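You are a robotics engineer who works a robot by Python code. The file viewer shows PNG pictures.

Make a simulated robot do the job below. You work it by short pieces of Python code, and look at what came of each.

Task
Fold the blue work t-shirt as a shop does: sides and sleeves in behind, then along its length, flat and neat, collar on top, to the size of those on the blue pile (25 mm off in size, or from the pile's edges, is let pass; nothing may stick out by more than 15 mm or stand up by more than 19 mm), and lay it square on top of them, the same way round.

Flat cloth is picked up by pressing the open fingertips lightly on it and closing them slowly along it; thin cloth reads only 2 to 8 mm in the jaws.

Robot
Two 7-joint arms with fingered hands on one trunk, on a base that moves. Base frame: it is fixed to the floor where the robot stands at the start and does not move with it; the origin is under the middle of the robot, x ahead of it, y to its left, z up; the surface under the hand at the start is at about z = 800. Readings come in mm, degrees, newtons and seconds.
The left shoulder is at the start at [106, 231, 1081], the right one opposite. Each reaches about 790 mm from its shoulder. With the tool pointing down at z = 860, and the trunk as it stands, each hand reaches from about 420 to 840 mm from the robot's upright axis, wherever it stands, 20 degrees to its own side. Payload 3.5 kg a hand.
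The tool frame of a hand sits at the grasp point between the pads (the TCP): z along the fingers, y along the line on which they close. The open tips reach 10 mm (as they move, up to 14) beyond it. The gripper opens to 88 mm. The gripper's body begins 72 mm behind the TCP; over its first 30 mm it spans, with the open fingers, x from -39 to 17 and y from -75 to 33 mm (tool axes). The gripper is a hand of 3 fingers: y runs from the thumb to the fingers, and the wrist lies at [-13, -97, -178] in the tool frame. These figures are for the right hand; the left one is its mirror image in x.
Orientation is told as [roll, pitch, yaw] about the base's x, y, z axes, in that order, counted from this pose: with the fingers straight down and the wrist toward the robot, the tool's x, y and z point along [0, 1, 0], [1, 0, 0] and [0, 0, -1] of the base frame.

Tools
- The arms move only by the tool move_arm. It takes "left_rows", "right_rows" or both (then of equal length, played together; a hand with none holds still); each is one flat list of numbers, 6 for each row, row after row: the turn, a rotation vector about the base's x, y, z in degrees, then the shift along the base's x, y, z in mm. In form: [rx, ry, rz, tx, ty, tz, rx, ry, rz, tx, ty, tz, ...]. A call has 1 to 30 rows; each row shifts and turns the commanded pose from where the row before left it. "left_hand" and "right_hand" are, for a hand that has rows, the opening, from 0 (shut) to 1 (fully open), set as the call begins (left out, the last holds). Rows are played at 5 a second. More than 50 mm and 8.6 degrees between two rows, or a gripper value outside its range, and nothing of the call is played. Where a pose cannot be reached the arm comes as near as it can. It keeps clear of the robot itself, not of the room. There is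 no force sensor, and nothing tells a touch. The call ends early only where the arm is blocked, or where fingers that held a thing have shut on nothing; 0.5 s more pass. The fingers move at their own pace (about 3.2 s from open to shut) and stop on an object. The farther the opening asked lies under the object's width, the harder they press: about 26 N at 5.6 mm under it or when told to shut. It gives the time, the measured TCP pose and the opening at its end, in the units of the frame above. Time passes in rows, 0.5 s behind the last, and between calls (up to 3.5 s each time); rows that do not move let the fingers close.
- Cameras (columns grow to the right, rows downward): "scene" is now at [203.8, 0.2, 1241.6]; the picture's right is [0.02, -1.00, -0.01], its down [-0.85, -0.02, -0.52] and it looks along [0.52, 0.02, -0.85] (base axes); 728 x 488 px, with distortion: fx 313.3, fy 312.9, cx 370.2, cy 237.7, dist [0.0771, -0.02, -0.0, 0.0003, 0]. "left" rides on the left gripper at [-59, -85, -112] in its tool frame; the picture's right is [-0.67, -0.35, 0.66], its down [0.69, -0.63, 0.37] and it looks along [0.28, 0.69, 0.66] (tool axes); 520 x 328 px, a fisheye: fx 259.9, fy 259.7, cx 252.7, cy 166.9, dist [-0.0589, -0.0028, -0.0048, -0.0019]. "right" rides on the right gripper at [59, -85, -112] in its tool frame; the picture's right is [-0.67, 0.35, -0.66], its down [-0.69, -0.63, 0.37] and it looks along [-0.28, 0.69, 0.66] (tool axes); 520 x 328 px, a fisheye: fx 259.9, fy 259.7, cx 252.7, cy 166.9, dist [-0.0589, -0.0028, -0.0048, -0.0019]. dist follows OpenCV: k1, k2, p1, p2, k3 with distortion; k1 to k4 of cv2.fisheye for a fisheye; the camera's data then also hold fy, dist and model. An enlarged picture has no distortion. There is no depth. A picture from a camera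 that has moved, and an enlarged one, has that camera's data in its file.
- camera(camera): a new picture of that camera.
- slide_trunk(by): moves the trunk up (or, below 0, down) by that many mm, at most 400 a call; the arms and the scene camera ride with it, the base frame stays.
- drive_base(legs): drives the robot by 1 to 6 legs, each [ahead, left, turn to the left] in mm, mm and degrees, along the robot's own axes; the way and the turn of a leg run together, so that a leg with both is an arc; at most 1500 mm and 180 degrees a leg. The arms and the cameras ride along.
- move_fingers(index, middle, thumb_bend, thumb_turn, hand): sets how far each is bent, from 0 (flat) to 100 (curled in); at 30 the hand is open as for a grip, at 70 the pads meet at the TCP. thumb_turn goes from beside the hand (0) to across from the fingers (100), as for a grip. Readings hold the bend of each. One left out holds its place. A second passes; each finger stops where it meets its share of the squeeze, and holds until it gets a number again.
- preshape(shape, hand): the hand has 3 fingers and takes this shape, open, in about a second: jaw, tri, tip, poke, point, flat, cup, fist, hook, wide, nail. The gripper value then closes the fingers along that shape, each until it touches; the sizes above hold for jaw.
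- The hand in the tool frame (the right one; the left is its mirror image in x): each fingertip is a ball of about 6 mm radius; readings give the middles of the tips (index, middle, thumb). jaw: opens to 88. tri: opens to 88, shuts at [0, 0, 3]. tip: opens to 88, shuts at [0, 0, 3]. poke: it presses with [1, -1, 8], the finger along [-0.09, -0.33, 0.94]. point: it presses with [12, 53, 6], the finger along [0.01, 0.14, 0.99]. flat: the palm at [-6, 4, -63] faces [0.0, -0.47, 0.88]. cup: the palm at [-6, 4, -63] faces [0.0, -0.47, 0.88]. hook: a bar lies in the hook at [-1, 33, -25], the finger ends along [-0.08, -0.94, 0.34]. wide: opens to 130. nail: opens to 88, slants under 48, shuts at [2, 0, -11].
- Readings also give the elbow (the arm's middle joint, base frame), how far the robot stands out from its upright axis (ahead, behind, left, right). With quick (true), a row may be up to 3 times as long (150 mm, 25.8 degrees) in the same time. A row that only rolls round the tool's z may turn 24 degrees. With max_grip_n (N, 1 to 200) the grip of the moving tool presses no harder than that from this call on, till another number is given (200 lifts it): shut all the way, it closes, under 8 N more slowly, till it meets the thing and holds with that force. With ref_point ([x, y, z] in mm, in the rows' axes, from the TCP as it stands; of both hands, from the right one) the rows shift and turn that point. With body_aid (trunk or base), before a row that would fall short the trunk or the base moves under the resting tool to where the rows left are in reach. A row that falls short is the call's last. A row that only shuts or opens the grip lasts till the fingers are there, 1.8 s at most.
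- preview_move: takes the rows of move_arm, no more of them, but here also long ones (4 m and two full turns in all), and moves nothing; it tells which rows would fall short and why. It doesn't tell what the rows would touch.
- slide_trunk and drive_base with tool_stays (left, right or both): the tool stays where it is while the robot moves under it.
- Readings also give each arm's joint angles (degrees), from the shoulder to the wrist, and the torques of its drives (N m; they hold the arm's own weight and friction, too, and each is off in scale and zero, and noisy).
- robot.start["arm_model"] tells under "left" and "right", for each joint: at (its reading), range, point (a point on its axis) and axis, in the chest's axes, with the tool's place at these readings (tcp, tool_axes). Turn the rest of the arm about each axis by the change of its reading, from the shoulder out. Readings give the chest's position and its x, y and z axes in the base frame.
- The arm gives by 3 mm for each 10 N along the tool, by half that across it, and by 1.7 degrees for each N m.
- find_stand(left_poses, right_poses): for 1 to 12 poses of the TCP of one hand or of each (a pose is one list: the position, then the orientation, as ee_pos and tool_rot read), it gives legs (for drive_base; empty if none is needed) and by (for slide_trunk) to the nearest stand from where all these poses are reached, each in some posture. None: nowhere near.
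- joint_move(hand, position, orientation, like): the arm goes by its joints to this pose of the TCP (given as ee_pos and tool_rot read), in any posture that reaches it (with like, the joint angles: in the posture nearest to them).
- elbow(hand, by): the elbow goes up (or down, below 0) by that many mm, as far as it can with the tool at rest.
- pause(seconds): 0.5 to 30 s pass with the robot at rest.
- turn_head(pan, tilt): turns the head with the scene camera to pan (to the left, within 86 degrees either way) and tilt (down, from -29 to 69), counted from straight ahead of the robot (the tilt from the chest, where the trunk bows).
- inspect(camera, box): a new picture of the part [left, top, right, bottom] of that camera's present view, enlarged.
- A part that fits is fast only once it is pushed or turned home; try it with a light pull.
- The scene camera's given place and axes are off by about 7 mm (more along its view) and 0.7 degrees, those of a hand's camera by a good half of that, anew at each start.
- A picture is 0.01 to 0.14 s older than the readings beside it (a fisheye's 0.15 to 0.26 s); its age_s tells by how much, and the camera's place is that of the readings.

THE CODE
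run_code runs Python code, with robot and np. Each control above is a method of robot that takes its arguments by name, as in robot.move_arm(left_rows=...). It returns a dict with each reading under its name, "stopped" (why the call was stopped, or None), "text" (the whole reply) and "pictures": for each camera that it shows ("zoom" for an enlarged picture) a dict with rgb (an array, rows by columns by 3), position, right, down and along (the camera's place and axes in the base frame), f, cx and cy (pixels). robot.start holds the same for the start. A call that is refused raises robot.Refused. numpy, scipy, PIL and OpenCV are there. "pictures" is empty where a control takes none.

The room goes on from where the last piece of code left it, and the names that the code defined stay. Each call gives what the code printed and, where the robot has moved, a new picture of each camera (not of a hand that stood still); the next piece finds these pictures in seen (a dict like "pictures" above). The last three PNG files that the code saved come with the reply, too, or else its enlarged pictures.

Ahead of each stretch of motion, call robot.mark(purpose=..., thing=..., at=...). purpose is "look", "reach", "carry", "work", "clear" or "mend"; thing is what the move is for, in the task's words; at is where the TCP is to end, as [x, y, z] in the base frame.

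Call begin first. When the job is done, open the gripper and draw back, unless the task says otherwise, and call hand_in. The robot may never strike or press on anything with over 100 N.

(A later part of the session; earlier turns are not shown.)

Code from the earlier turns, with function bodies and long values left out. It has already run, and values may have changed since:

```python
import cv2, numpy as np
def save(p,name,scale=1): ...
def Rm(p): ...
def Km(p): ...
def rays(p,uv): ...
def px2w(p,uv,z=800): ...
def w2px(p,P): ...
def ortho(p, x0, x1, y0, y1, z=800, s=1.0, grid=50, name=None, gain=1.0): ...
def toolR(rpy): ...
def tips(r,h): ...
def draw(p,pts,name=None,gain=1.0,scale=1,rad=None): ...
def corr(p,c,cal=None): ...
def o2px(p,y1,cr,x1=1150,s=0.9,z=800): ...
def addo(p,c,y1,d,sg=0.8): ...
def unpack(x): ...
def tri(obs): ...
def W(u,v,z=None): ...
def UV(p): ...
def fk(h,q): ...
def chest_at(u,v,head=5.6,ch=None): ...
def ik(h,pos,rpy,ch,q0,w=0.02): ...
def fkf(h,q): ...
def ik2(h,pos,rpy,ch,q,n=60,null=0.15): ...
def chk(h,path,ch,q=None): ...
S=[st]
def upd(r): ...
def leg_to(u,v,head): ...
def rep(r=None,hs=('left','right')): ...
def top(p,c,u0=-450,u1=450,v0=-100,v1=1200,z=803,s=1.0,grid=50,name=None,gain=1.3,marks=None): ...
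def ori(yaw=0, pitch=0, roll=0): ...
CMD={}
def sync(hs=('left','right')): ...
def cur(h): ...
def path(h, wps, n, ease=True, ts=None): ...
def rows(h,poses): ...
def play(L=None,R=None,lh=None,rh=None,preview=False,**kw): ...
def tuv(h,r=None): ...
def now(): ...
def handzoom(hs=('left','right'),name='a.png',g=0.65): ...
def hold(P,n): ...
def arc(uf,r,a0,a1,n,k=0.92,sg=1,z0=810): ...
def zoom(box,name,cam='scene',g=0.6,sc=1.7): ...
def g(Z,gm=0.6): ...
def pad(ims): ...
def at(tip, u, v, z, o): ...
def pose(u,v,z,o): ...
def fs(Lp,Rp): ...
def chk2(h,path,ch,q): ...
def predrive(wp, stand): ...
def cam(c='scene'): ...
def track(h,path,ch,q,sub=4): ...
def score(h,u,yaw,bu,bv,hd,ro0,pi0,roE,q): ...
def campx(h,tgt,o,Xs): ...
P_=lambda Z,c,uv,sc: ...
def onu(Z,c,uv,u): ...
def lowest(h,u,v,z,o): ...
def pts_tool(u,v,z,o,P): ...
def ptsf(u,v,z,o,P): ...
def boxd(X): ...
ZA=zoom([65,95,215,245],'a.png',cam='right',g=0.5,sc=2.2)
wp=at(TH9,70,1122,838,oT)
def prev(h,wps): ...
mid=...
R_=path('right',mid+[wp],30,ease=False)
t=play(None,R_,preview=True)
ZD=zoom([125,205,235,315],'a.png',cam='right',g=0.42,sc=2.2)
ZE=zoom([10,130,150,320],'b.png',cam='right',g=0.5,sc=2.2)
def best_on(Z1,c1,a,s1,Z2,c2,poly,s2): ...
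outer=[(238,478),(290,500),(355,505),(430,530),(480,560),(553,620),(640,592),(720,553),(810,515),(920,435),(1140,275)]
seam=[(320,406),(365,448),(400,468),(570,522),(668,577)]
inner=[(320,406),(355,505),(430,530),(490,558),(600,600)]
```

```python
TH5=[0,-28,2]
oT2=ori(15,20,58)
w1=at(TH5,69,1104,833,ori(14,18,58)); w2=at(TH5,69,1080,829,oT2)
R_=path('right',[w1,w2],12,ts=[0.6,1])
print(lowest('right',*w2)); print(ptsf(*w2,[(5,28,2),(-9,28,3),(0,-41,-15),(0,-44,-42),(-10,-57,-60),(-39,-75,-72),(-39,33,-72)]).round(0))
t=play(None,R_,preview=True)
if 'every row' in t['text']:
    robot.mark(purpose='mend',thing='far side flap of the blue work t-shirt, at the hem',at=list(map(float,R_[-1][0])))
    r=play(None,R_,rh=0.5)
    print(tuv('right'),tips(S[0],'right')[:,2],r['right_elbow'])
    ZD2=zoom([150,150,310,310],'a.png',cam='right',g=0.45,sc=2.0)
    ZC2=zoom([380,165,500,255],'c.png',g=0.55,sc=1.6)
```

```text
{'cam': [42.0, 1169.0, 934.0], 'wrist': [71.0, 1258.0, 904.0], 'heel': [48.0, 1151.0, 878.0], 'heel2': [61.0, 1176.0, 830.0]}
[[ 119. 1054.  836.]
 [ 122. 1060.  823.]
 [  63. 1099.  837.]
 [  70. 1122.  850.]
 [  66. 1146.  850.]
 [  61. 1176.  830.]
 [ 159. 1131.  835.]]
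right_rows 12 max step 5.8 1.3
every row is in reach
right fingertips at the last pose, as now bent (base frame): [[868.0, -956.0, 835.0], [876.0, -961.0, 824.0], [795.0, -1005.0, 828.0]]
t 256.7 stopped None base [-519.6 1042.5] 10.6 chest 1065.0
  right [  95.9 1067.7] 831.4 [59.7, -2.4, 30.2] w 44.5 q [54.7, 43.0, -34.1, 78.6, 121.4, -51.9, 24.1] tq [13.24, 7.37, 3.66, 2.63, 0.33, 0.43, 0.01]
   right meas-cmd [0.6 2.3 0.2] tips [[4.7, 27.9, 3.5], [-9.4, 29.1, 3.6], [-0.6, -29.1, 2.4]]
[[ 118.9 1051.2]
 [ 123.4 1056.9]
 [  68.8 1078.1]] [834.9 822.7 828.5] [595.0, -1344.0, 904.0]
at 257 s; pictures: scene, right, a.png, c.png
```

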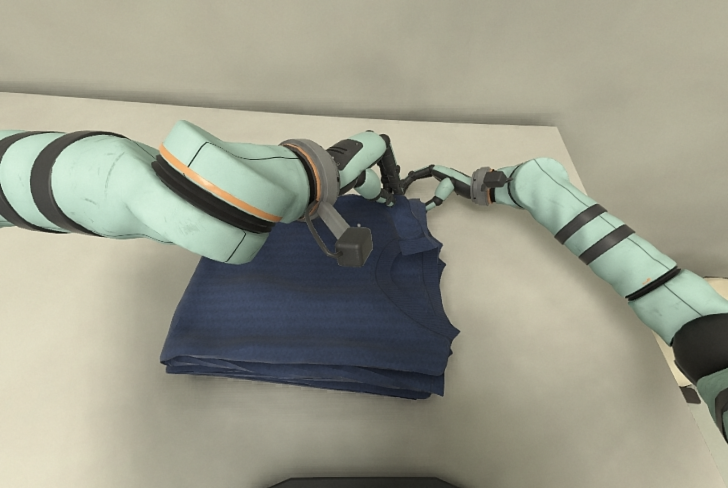

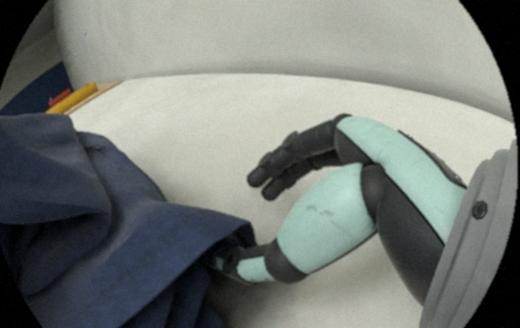

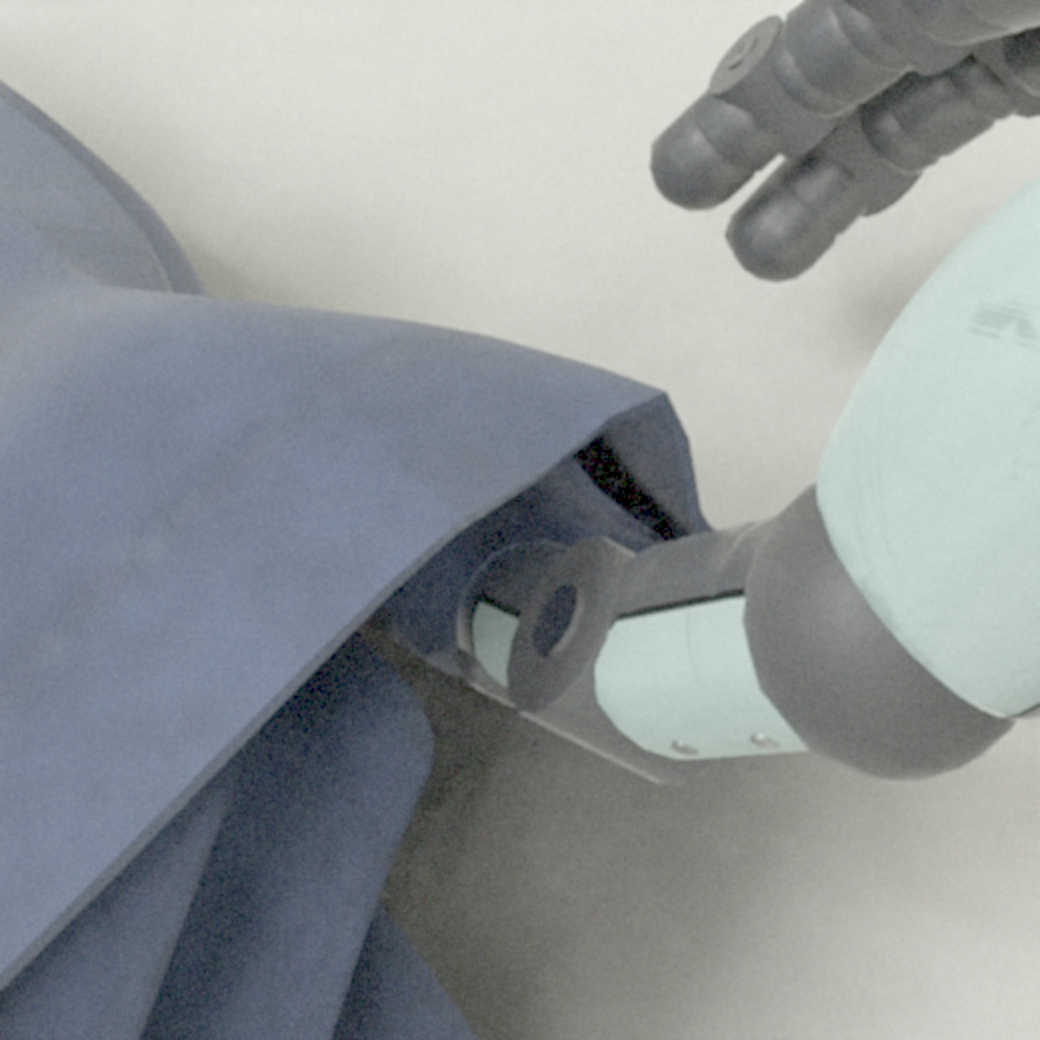

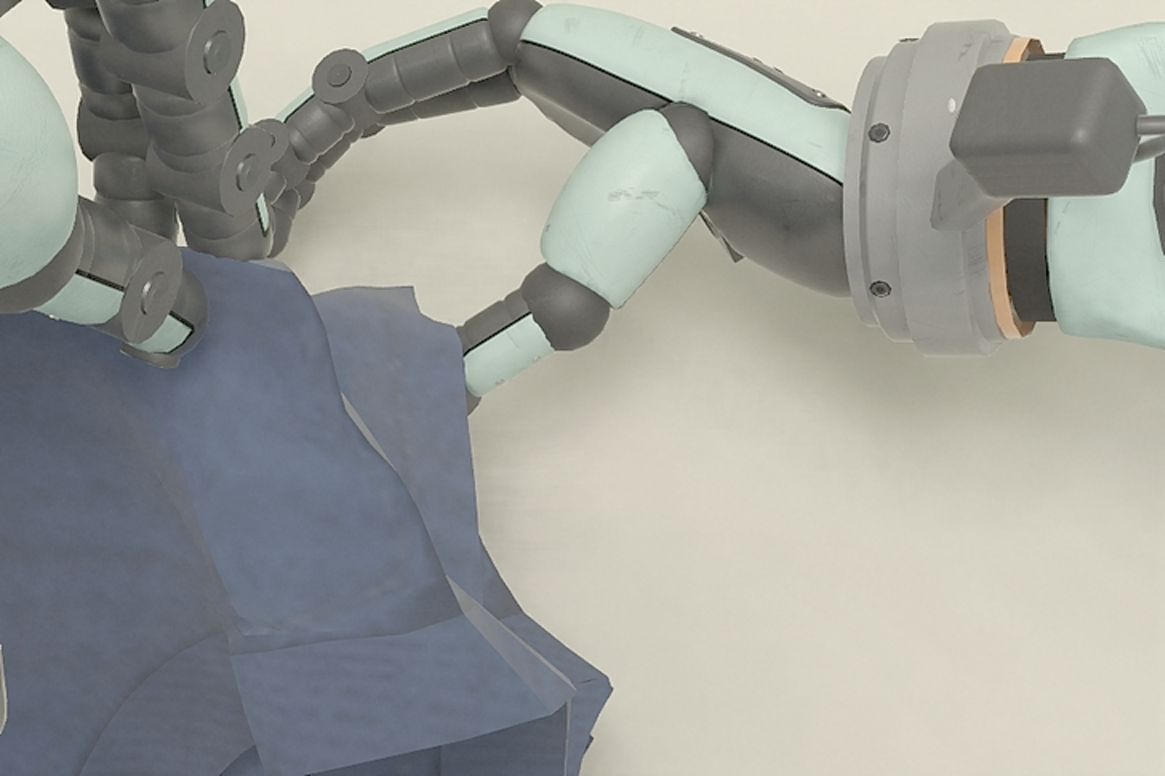

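```python
c0=cur('right')
R_=[CMD['right']]*2+hold(path('right',[(c0[0]-10,c0[1]+3,c0[2]-2,None)],6),2)
robot.mark(purpose='mend',thing='far side flap of the blue work t-shirt, at the hem',at=list(map(float,R_[-1][0])))
r=play(None,R_,rh=0)
print(tuv('right'),tips(S[0],'right')[:,2])
ZD2=zoom([160,140,320,300],'a.png',cam='right',g=0.45,sc=2.0)
ZC2=zoom([380,165,500,255],'c.png',g=0.55,sc=1.6)
```

```text
t 261.1 stopped None base [-519.6 1042.5] 10.6 chest 1065.0
  right [  86.3 1071.3] 829.2 [59.7, -2.4, 30.2] w 0.0 q [53.0, 44.2, -34.0, 81.4, 120.7, -50.9, 24.7] tq [12.78, 7.45, 3.74, 2.57, 0.38, 0.39, 0.01]
   right meas-cmd [ 1.   1.7 -0. ] tips [[5.5, 0.2, 2.6], [-9.0, 0.5, 2.3], [0.0, -6.5, 3.2]]
[[  84.2 1066.7]
 [  88.1 1073.3]
 [  79.3 1071.5]] [832.6 820.3 827.3]
at 261 s; pictures: scene, right, a.png, c.png
```

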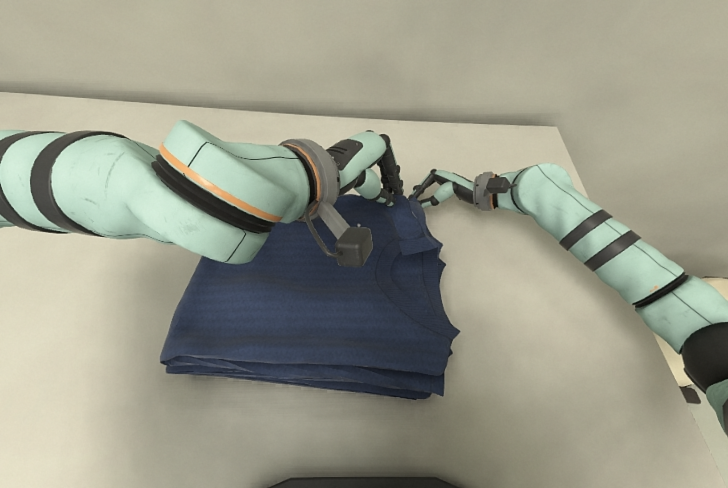

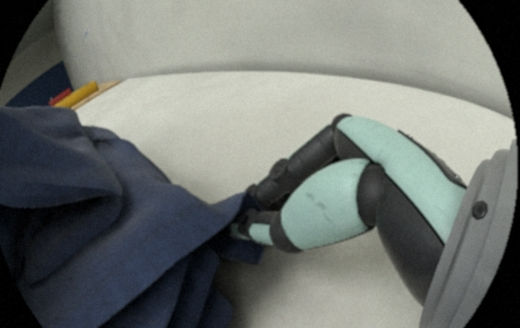

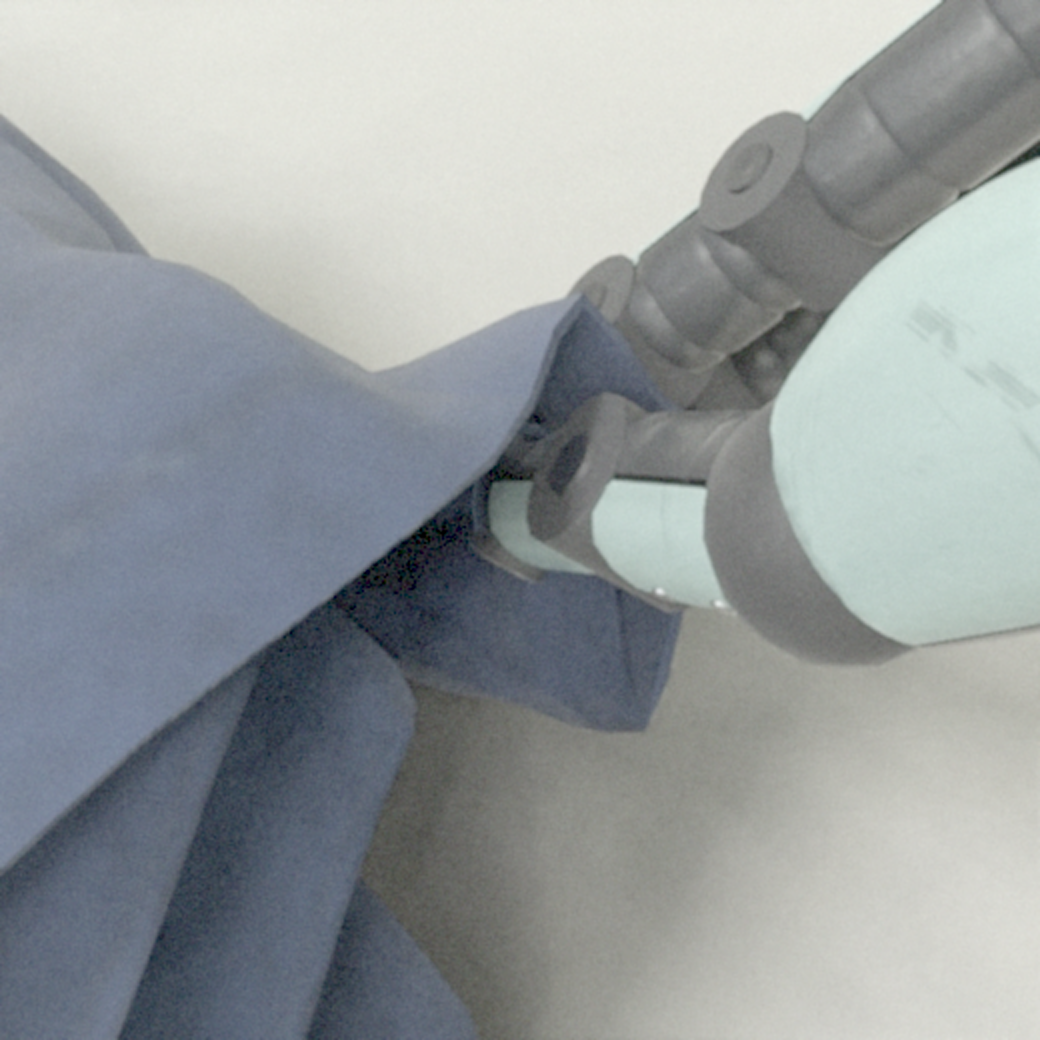

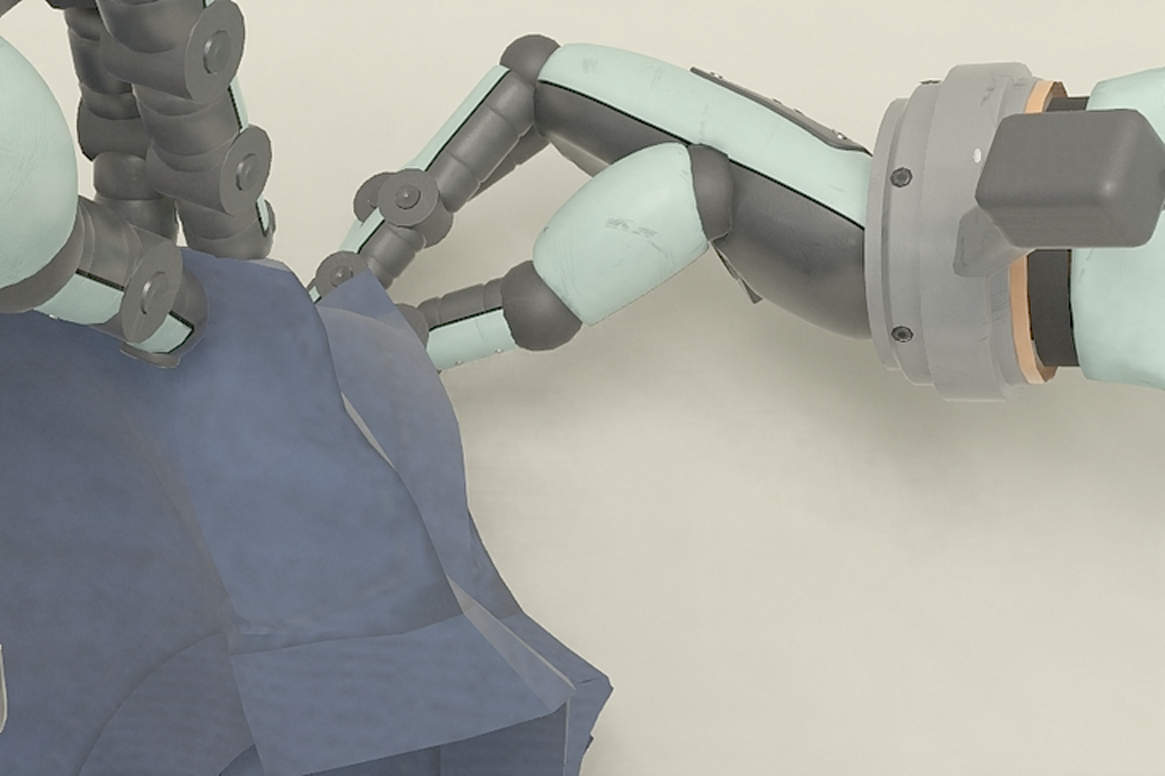

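```python
flipA=[(101,1077,852,ori(32,14,52)),(97,1080,885,ori(58,7,43)),(72,1083,912,ori(86,0,34)),(42,1084,919,ori(108,0,30))]
flipB=[(8,1085,908,ori(130,0,28)),(-15,1086,886,ori(148,0,27))]
print(prev('right',flipA+flipB))
R_=path('right',flipA,17)
t=play(None,R_,preview=True)
if 'every row' in t['text']:
    robot.mark(purpose='mend',thing='far side flap of the blue work t-shirt: fold it back in',at=list(map(float,W(-15,1086,886))))
    r=play(None,R_)
    Rd=cam('right'); save(g(Rd,0.55),'a.png',2.4)
    ZD2=zoom([120,60,340,320],'b.png',cam='right',g=0.5,sc=2.2)
    ZC2=zoom([360,155,500,260],'c.png',g=0.55,sc=1.6)
```

```text
every row is in reach
right_rows 17 max step 9.5 7.2
every row is in reach
right fingertips at the last pose, as now bent (base frame): [[779.0, -1003.0, 916.0], [791.0, -998.0, 918.0], [786.0, -1007.0, 913.0]]
t 264.9 stopped None base [-519.6 1042.5] 10.6 chest 1065.0
  right [  42.9 1082.4] 919.5 [-10.3, -28.2, 116.1] w 0.0 q [62.4, 41.1, -21.4, 82.8, 141.0, -95.2, -39.2] tq [14.1, 6.95, 3.24, 2.24, 0.54, 0.36, 0.0]
   right meas-cmd [0.7 1.7 0.5] tips [[5.5, 0.2, 2.6], [-9.2, 0.3, 3.1], [-1.7, -4.0, 1.6]]
at 265 s; pictures: scene, right, a.png, b.png, c.png
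```

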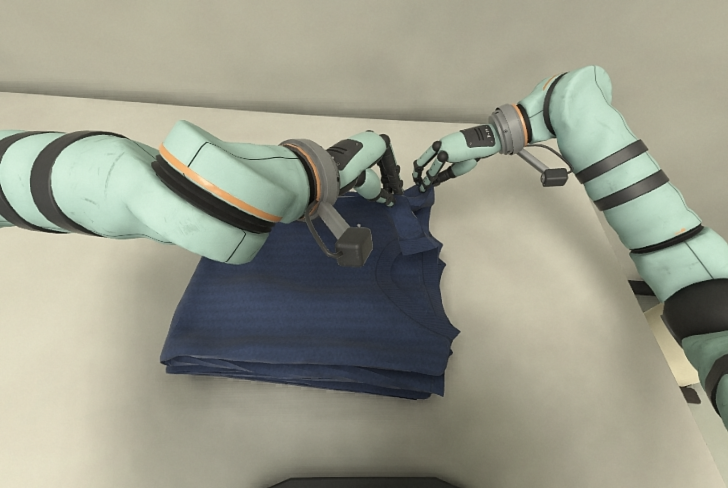

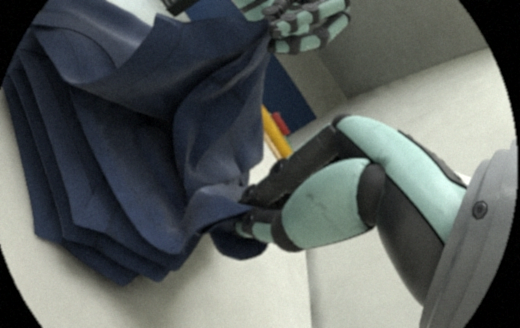

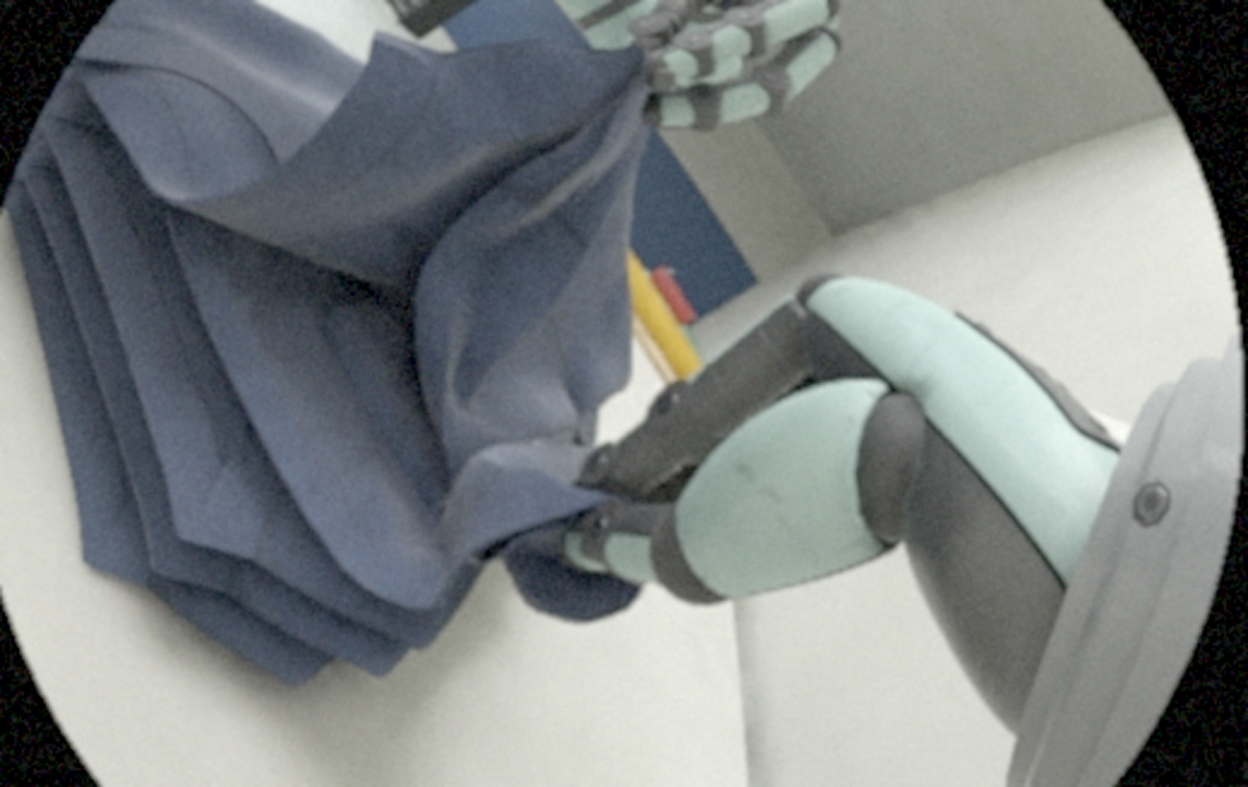

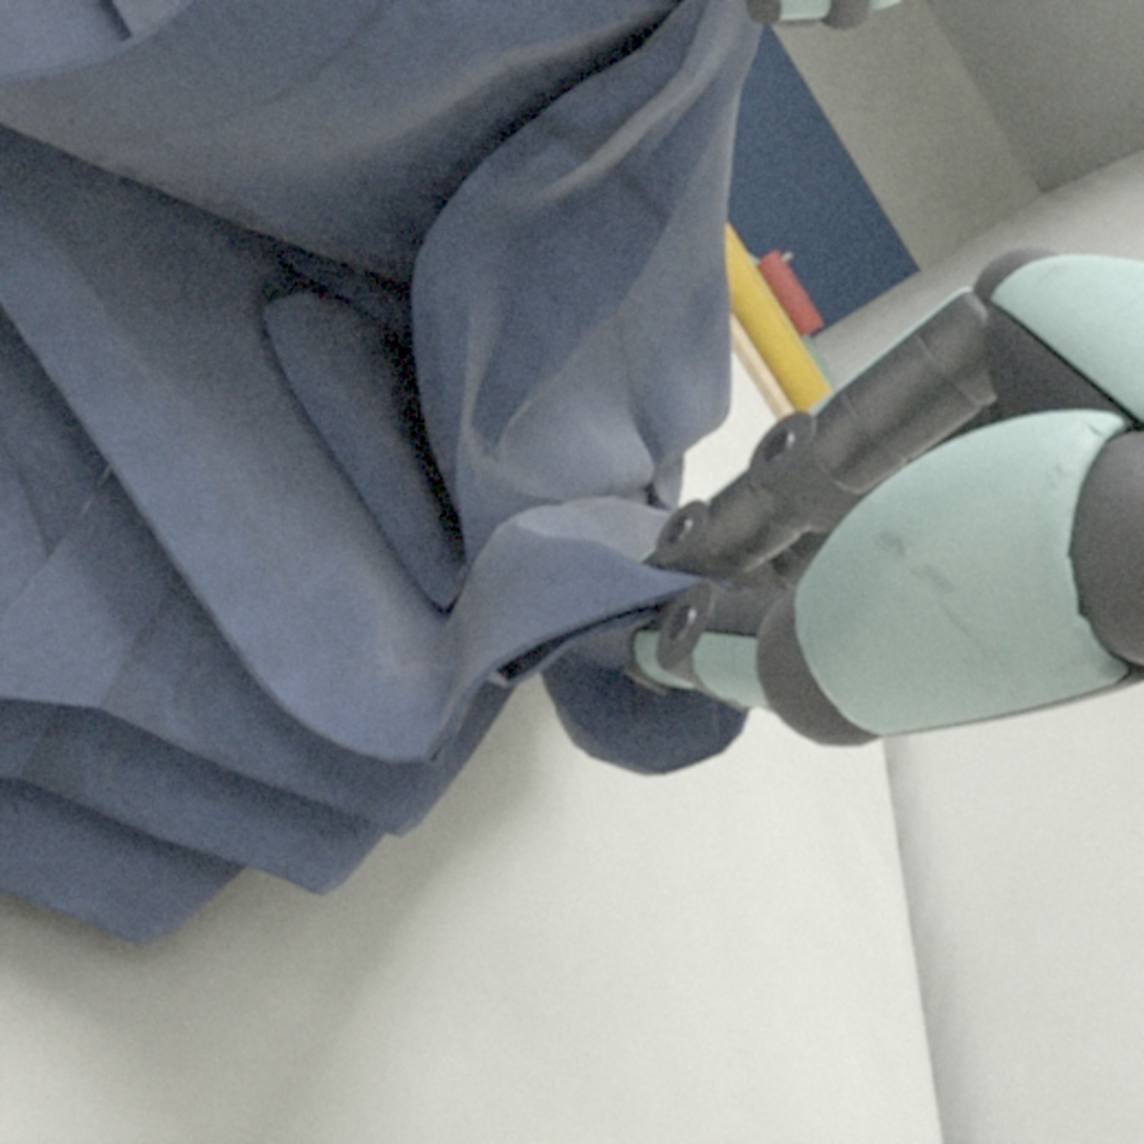

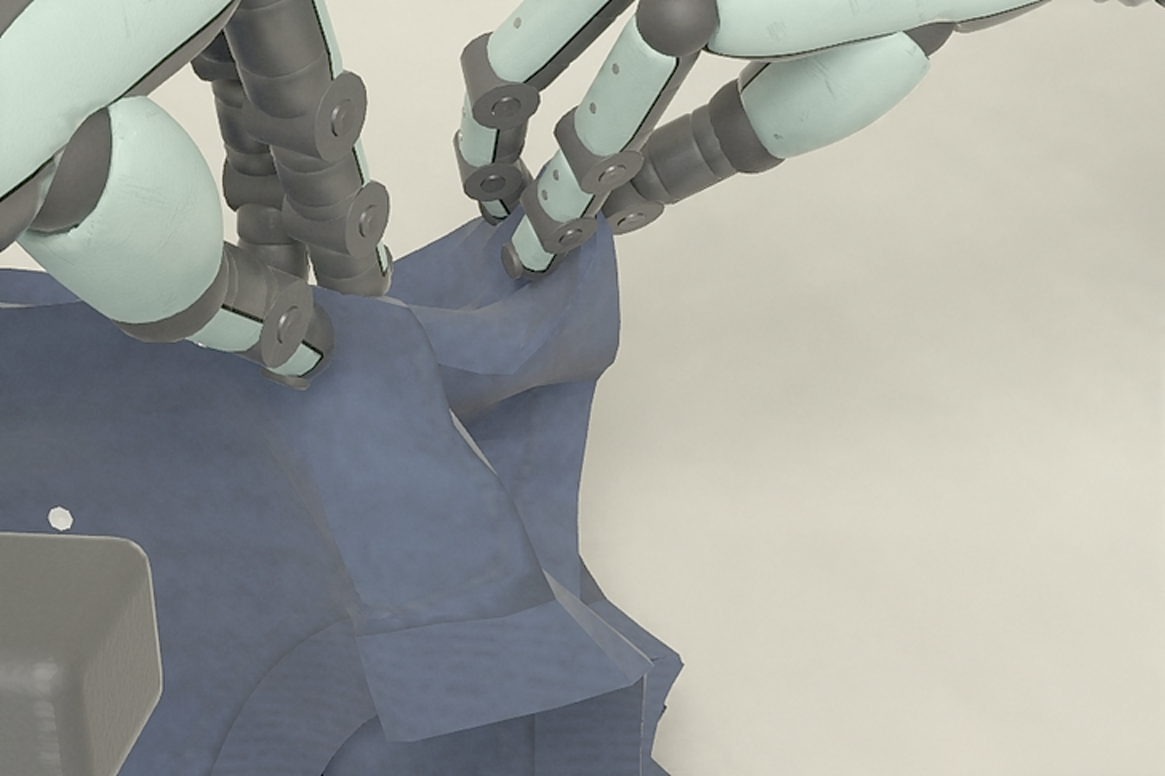

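```python
flipB=[(10,1087,908,ori(130,0,28)),(-16,1089,886,ori(148,0,27))]
R_=path('right',flipB,9)
t=play(None,R_,preview=True)
if 'every row' in t['text']:
    r=play(None,R_)
    Rd=cam('right'); save(g(Rd,0.55),'a.png',2.4)
    ZD2=zoom([130,90,350,328],'b.png',cam='right',g=0.5,sc=2.2)
    ZC2=zoom([340,165,490,275],'c.png',g=0.55,sc=1.6)
```

```text
right_rows 9 max step 9.5 5.7
every row is in reach
right fingertips at the last pose, as now bent (base frame): [[724.0, -1016.0, 881.0], [729.0, -1004.0, 887.0], [731.0, -1013.0, 884.0]]
t 267.4 stopped None base [-519.6 1042.5] 10.6 chest 1065.0
  right [ -15.5 1087.3] 886.3 [-23.3, -13.9, 156.4] w 0.0 q [65.0, 40.2, -28.4, 85.3, 155.3, -120.5, -55.6] tq [13.64, 7.21, 3.39, 2.16, 0.43, 0.36, 0.03]
   right meas-cmd [0.4 1.8 0.3] tips [[4.9, -0.3, 3.3], [-9.2, 0.3, 3.1], [-1.7, -4.2, 2.1]]
at 270 s; pictures: scene, right, a.png, b.png, c.png
```

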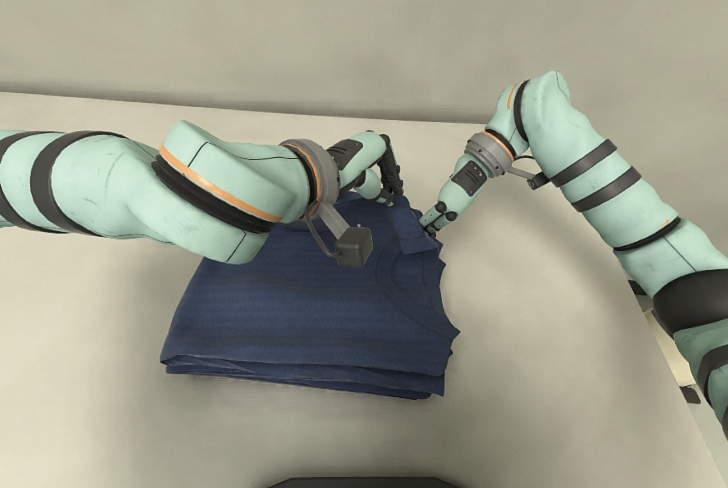

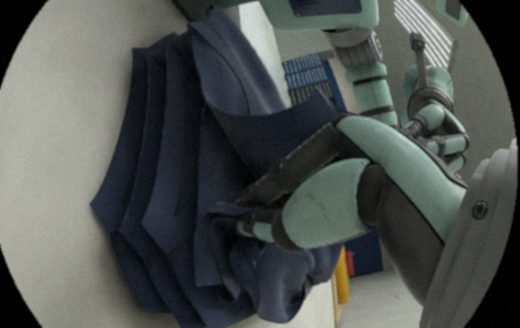

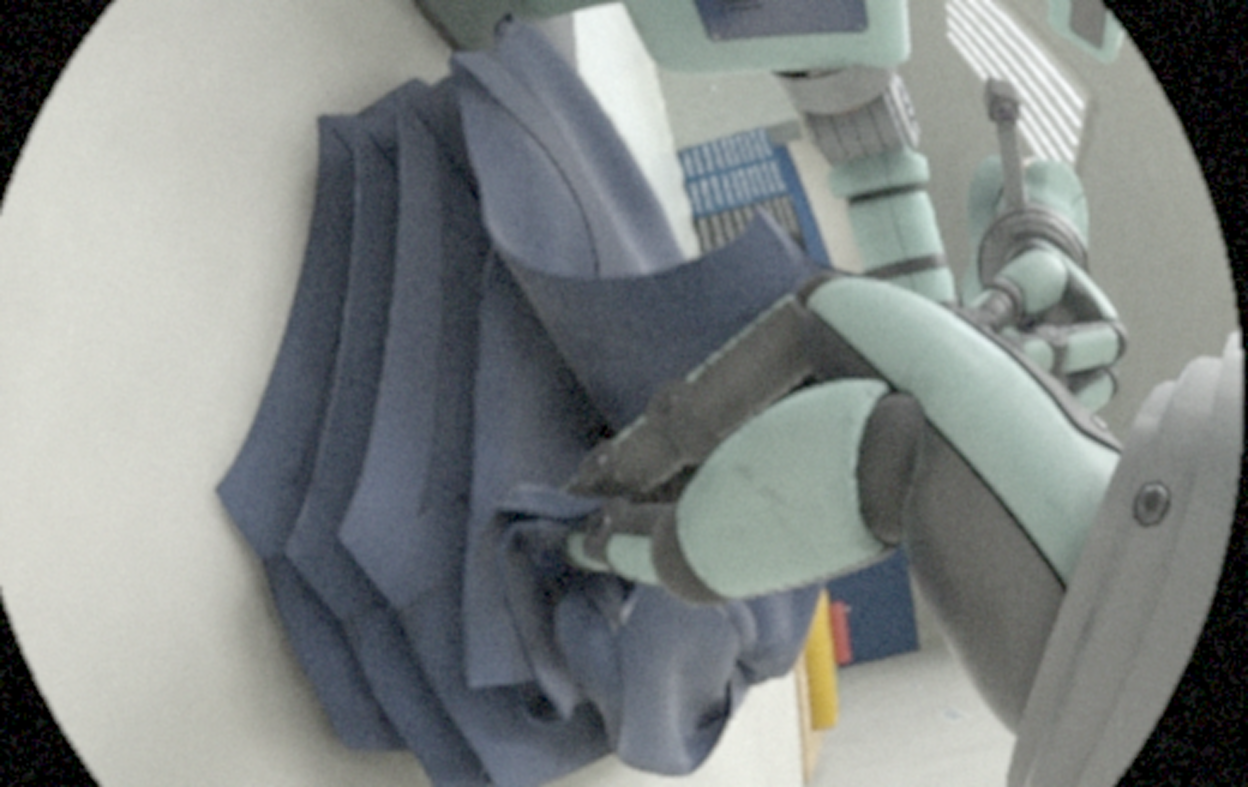

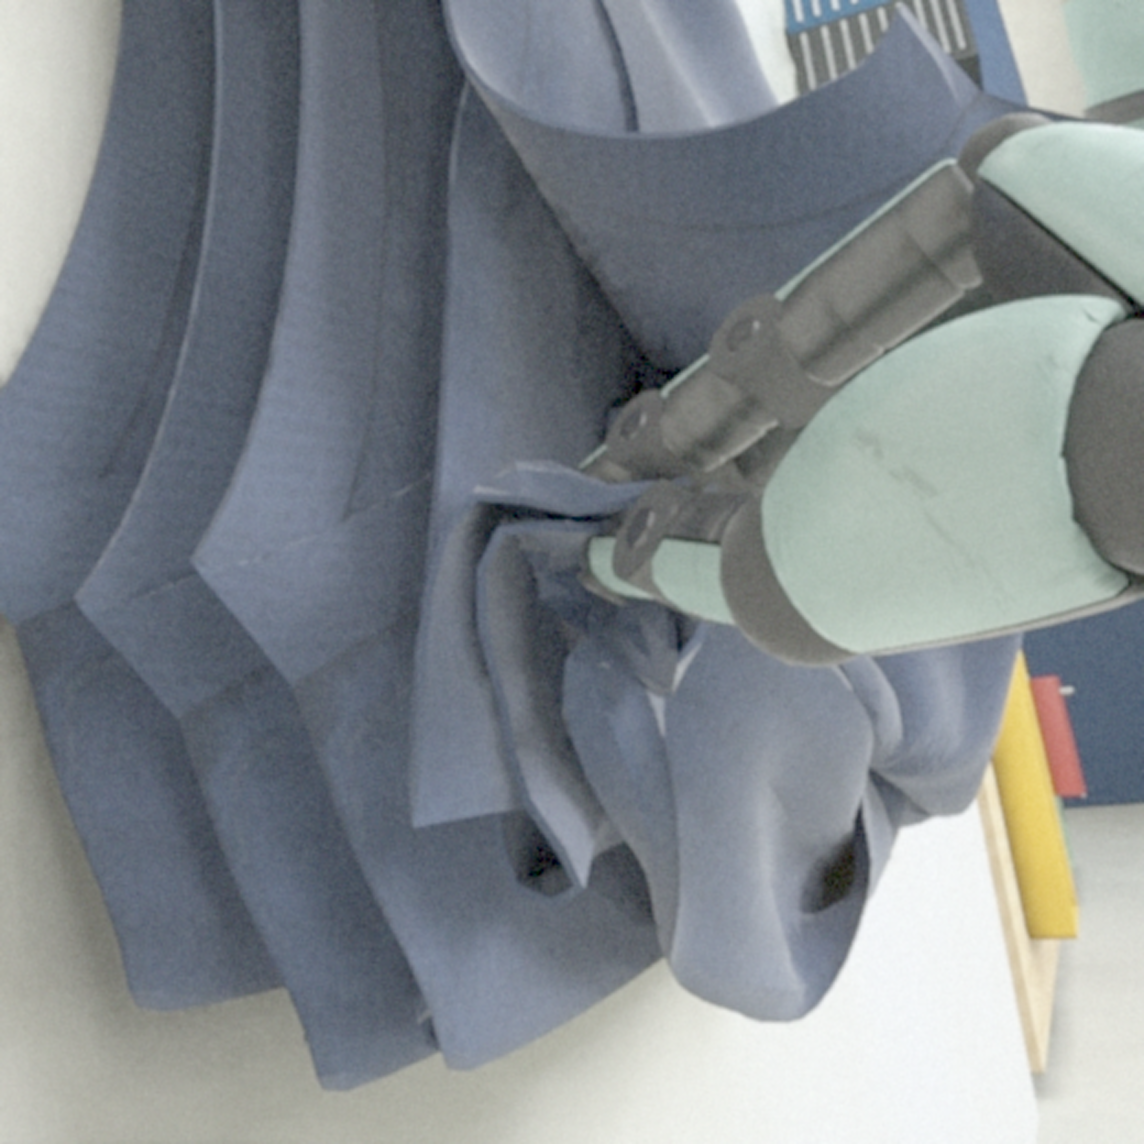

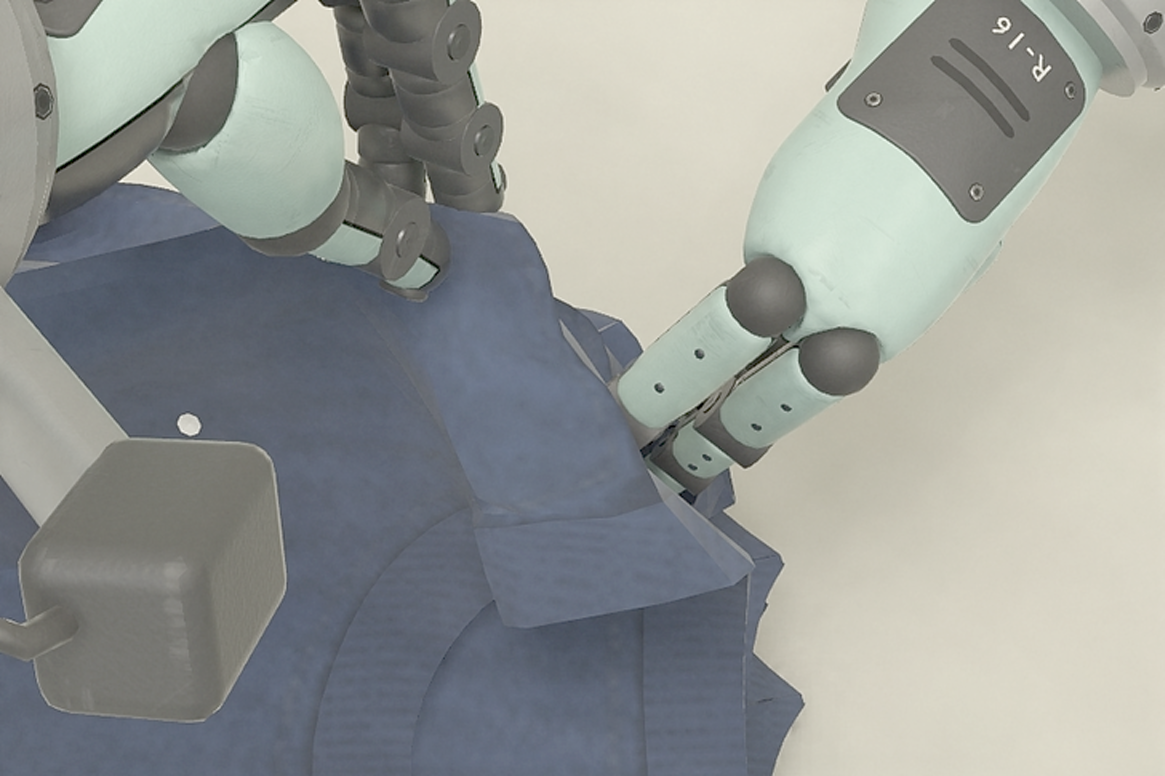

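```python
ZF=zoom([200,215,345,328],'a.png',cam='right',g=0.45,sc=2.3)
ZG=zoom([420,190,470,250],'b.png',g=0.55,sc=1.6)
print(UV(ZF['position']),ZF['position'][2])
for k,a in {'fold1':(413,825),'loop2':(560,895),'lump far':(790,1020),'lump near-bottom':(675,975),'lumptop':(870,740),'pilecorner':(455,1068),'F':(970,810),'small':(565,700)}.items(): print(k,[UV(px2w(corr(ZD2,'right'),[np.array(a)/2.2],z)[0]).round(0).tolist()+[z] for z in (850,862,875,890,905)])
```

```text
[  24.9 1223.1] 942.5
fold1 [[23.0, 1087.0, 850], [23.0, 1104.0, 862], [22.0, 1123.0, 875], [22.0, 1145.0, 890], [22.0, 1167.0, 905]]
loop2 [[36.0, 1041.0, 850], [34.0, 1065.0, 862], [32.0, 1090.0, 875], [30.0, 1120.0, 890], [27.0, 1149.0, 905]]
lump far [[81.0, 902.0, 850], [73.0, 944.0, 862], [64.0, 989.0, 875], [55.0, 1042.0, 890], [45.0, 1095.0, 905]]
lump near-bottom [[57.0, 987.0, 850], [52.0, 1018.0, 862], [47.0, 1051.0, 875], [41.0, 1090.0, 890], [35.0, 1128.0, 905]]
lumptop [[5.0, 707.0, 850], [7.0, 775.0, 862], [10.0, 848.0, 875], [12.0, 933.0, 890], [15.0, 1018.0, 905]]
pilecorner [[54.0, 1075.0, 850], [50.0, 1094.0, 862], [45.0, 1115.0, 875], [40.0, 1139.0, 890], [34.0, 1163.0, 905]]
F [[51.0, 297.0, 850], [47.0, 419.0, 862], [43.0, 552.0, 875], [38.0, 704.0, 890], [33.0, 857.0, 905]]
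small [[3.0, 1036.0, 850], [6.0, 1061.0, 862], [8.0, 1087.0, 875], [11.0, 1117.0, 890], [14.0, 1148.0, 905]]
at 275 s; pictures: a.png, b.png
```

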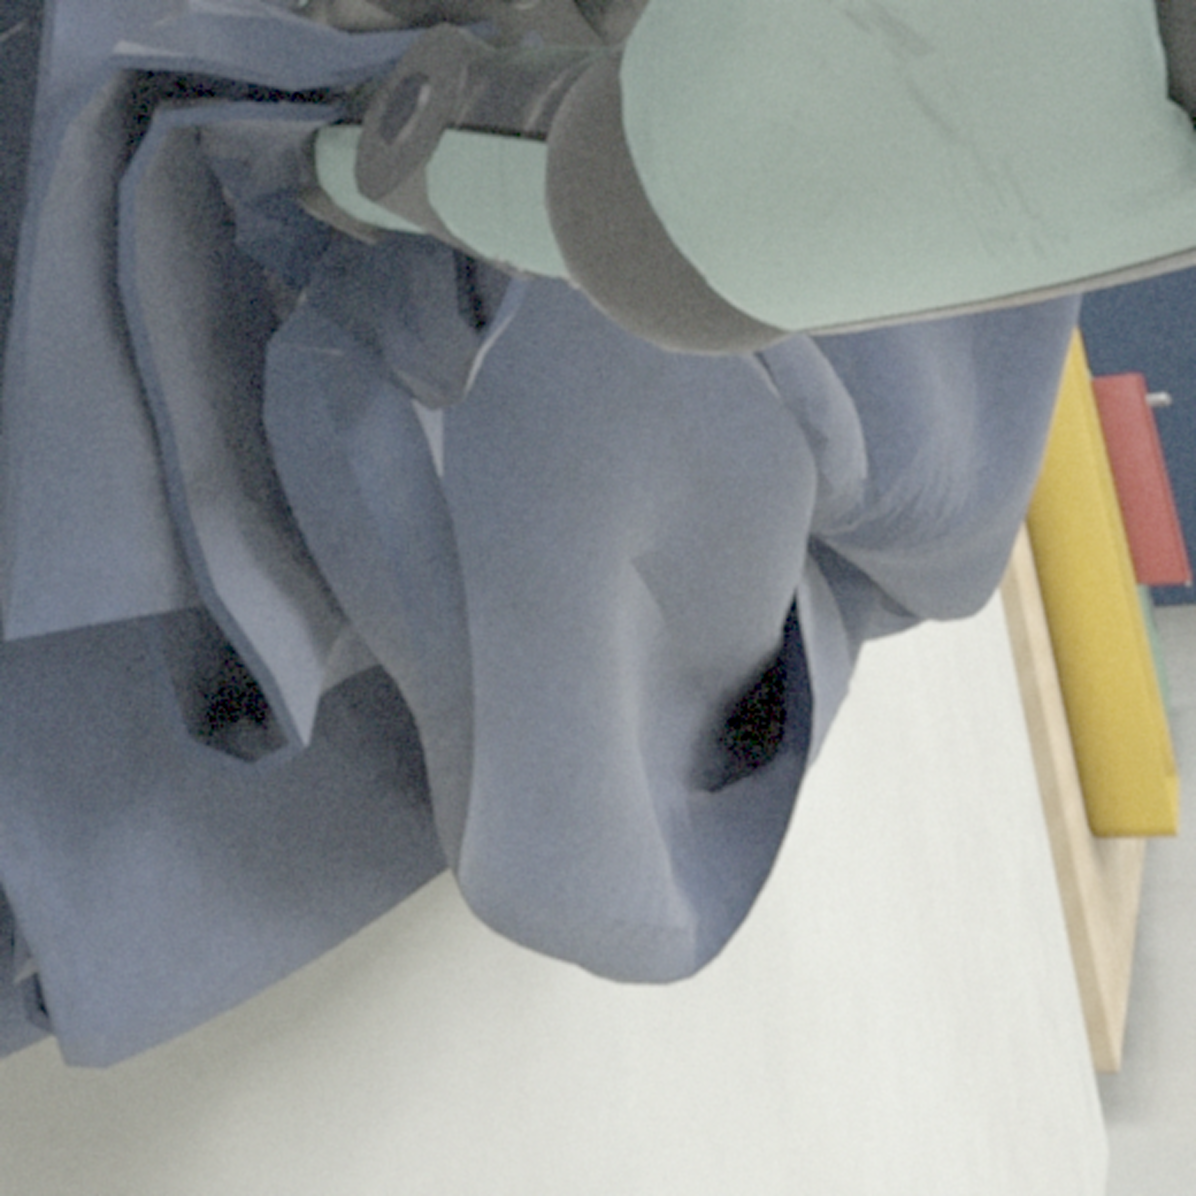

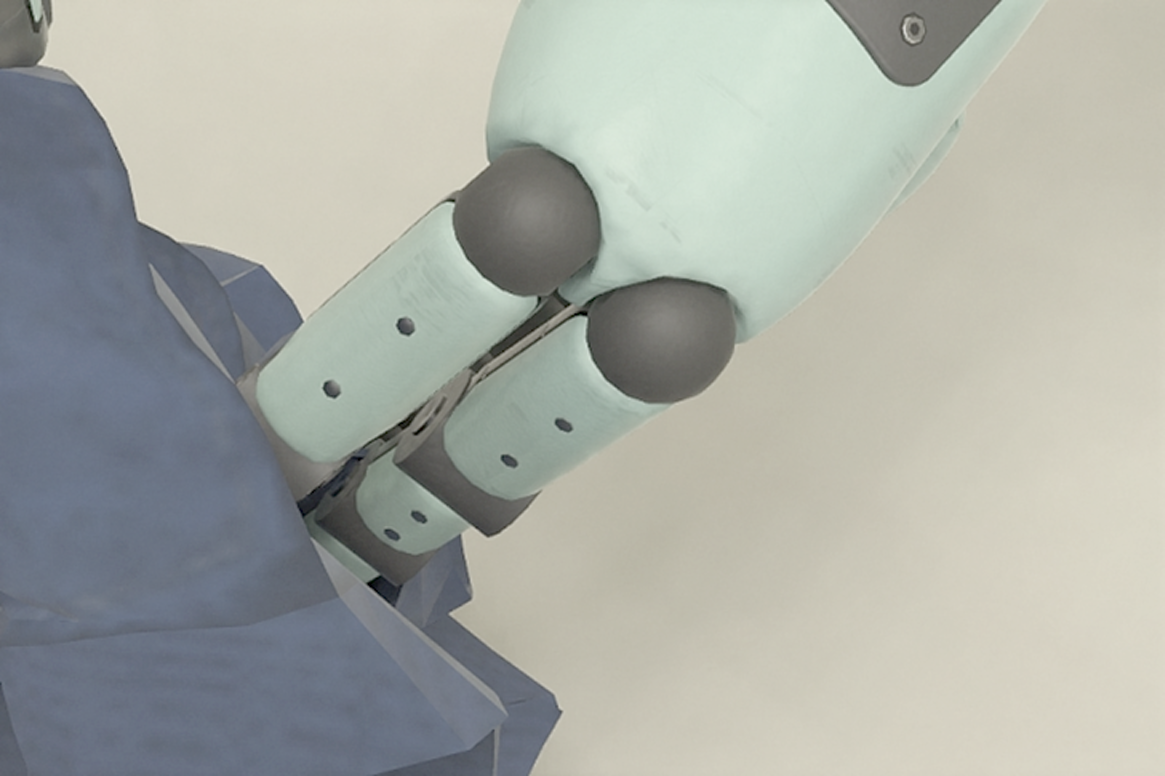

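```python
wl=[(-95,985,1035,ori(-40,-10,-27)),(-138,928,1045,ori(-55,-5,-29)),(-160,900,1032,ori(-62,0,-30))]
L_=path('left',wl,14)
t=play(L_,None,preview=True)
if 'every row' in t['text']:
    robot.mark(purpose='mend',thing='far shoulder corner of the blue work t-shirt: open the far side',at=list(map(float,L_[-1][0])))
    r=play(L_,None)
    Rd=cam('right'); save(g(Rd,0.55),'a.png',2.4)
    Ld=cam('left'); save(g(Ld,0.6),'b.png',2.4)
    ZC2=zoom([250,160,490,330],'c.png',g=0.55,sc=1.7)
```

```text
left_rows 14 max step 17.0 3.6
every row is in reach
left fingertips at the last pose, as now bent (base frame): [[562.0, -848.0, 1032.0], [574.0, -840.0, 1027.0], [560.0, -835.0, 1025.0]]
t 282.2 stopped None base [-519.6 1042.5] 10.6 chest 1065.0
  left [-159.   897.7] 1031.5 [-15.0, -26.4, -52.9] w 0.0 q [58.7, 95.7, -26.1, 138.5, 141.1, -37.4, -2.3] tq [6.68, 5.99, 5.2, -1.71, 0.27, 0.54, 0.14]
   left meas-cmd [ 0.8  2.4 -0.5] tips [[-6.1, 4.6, 4.2], [8.6, 3.3, 5.3], [-0.9, -8.1, 4.4]]
at 283 s; pictures: scene, left, a.png, b.png, c.png
```

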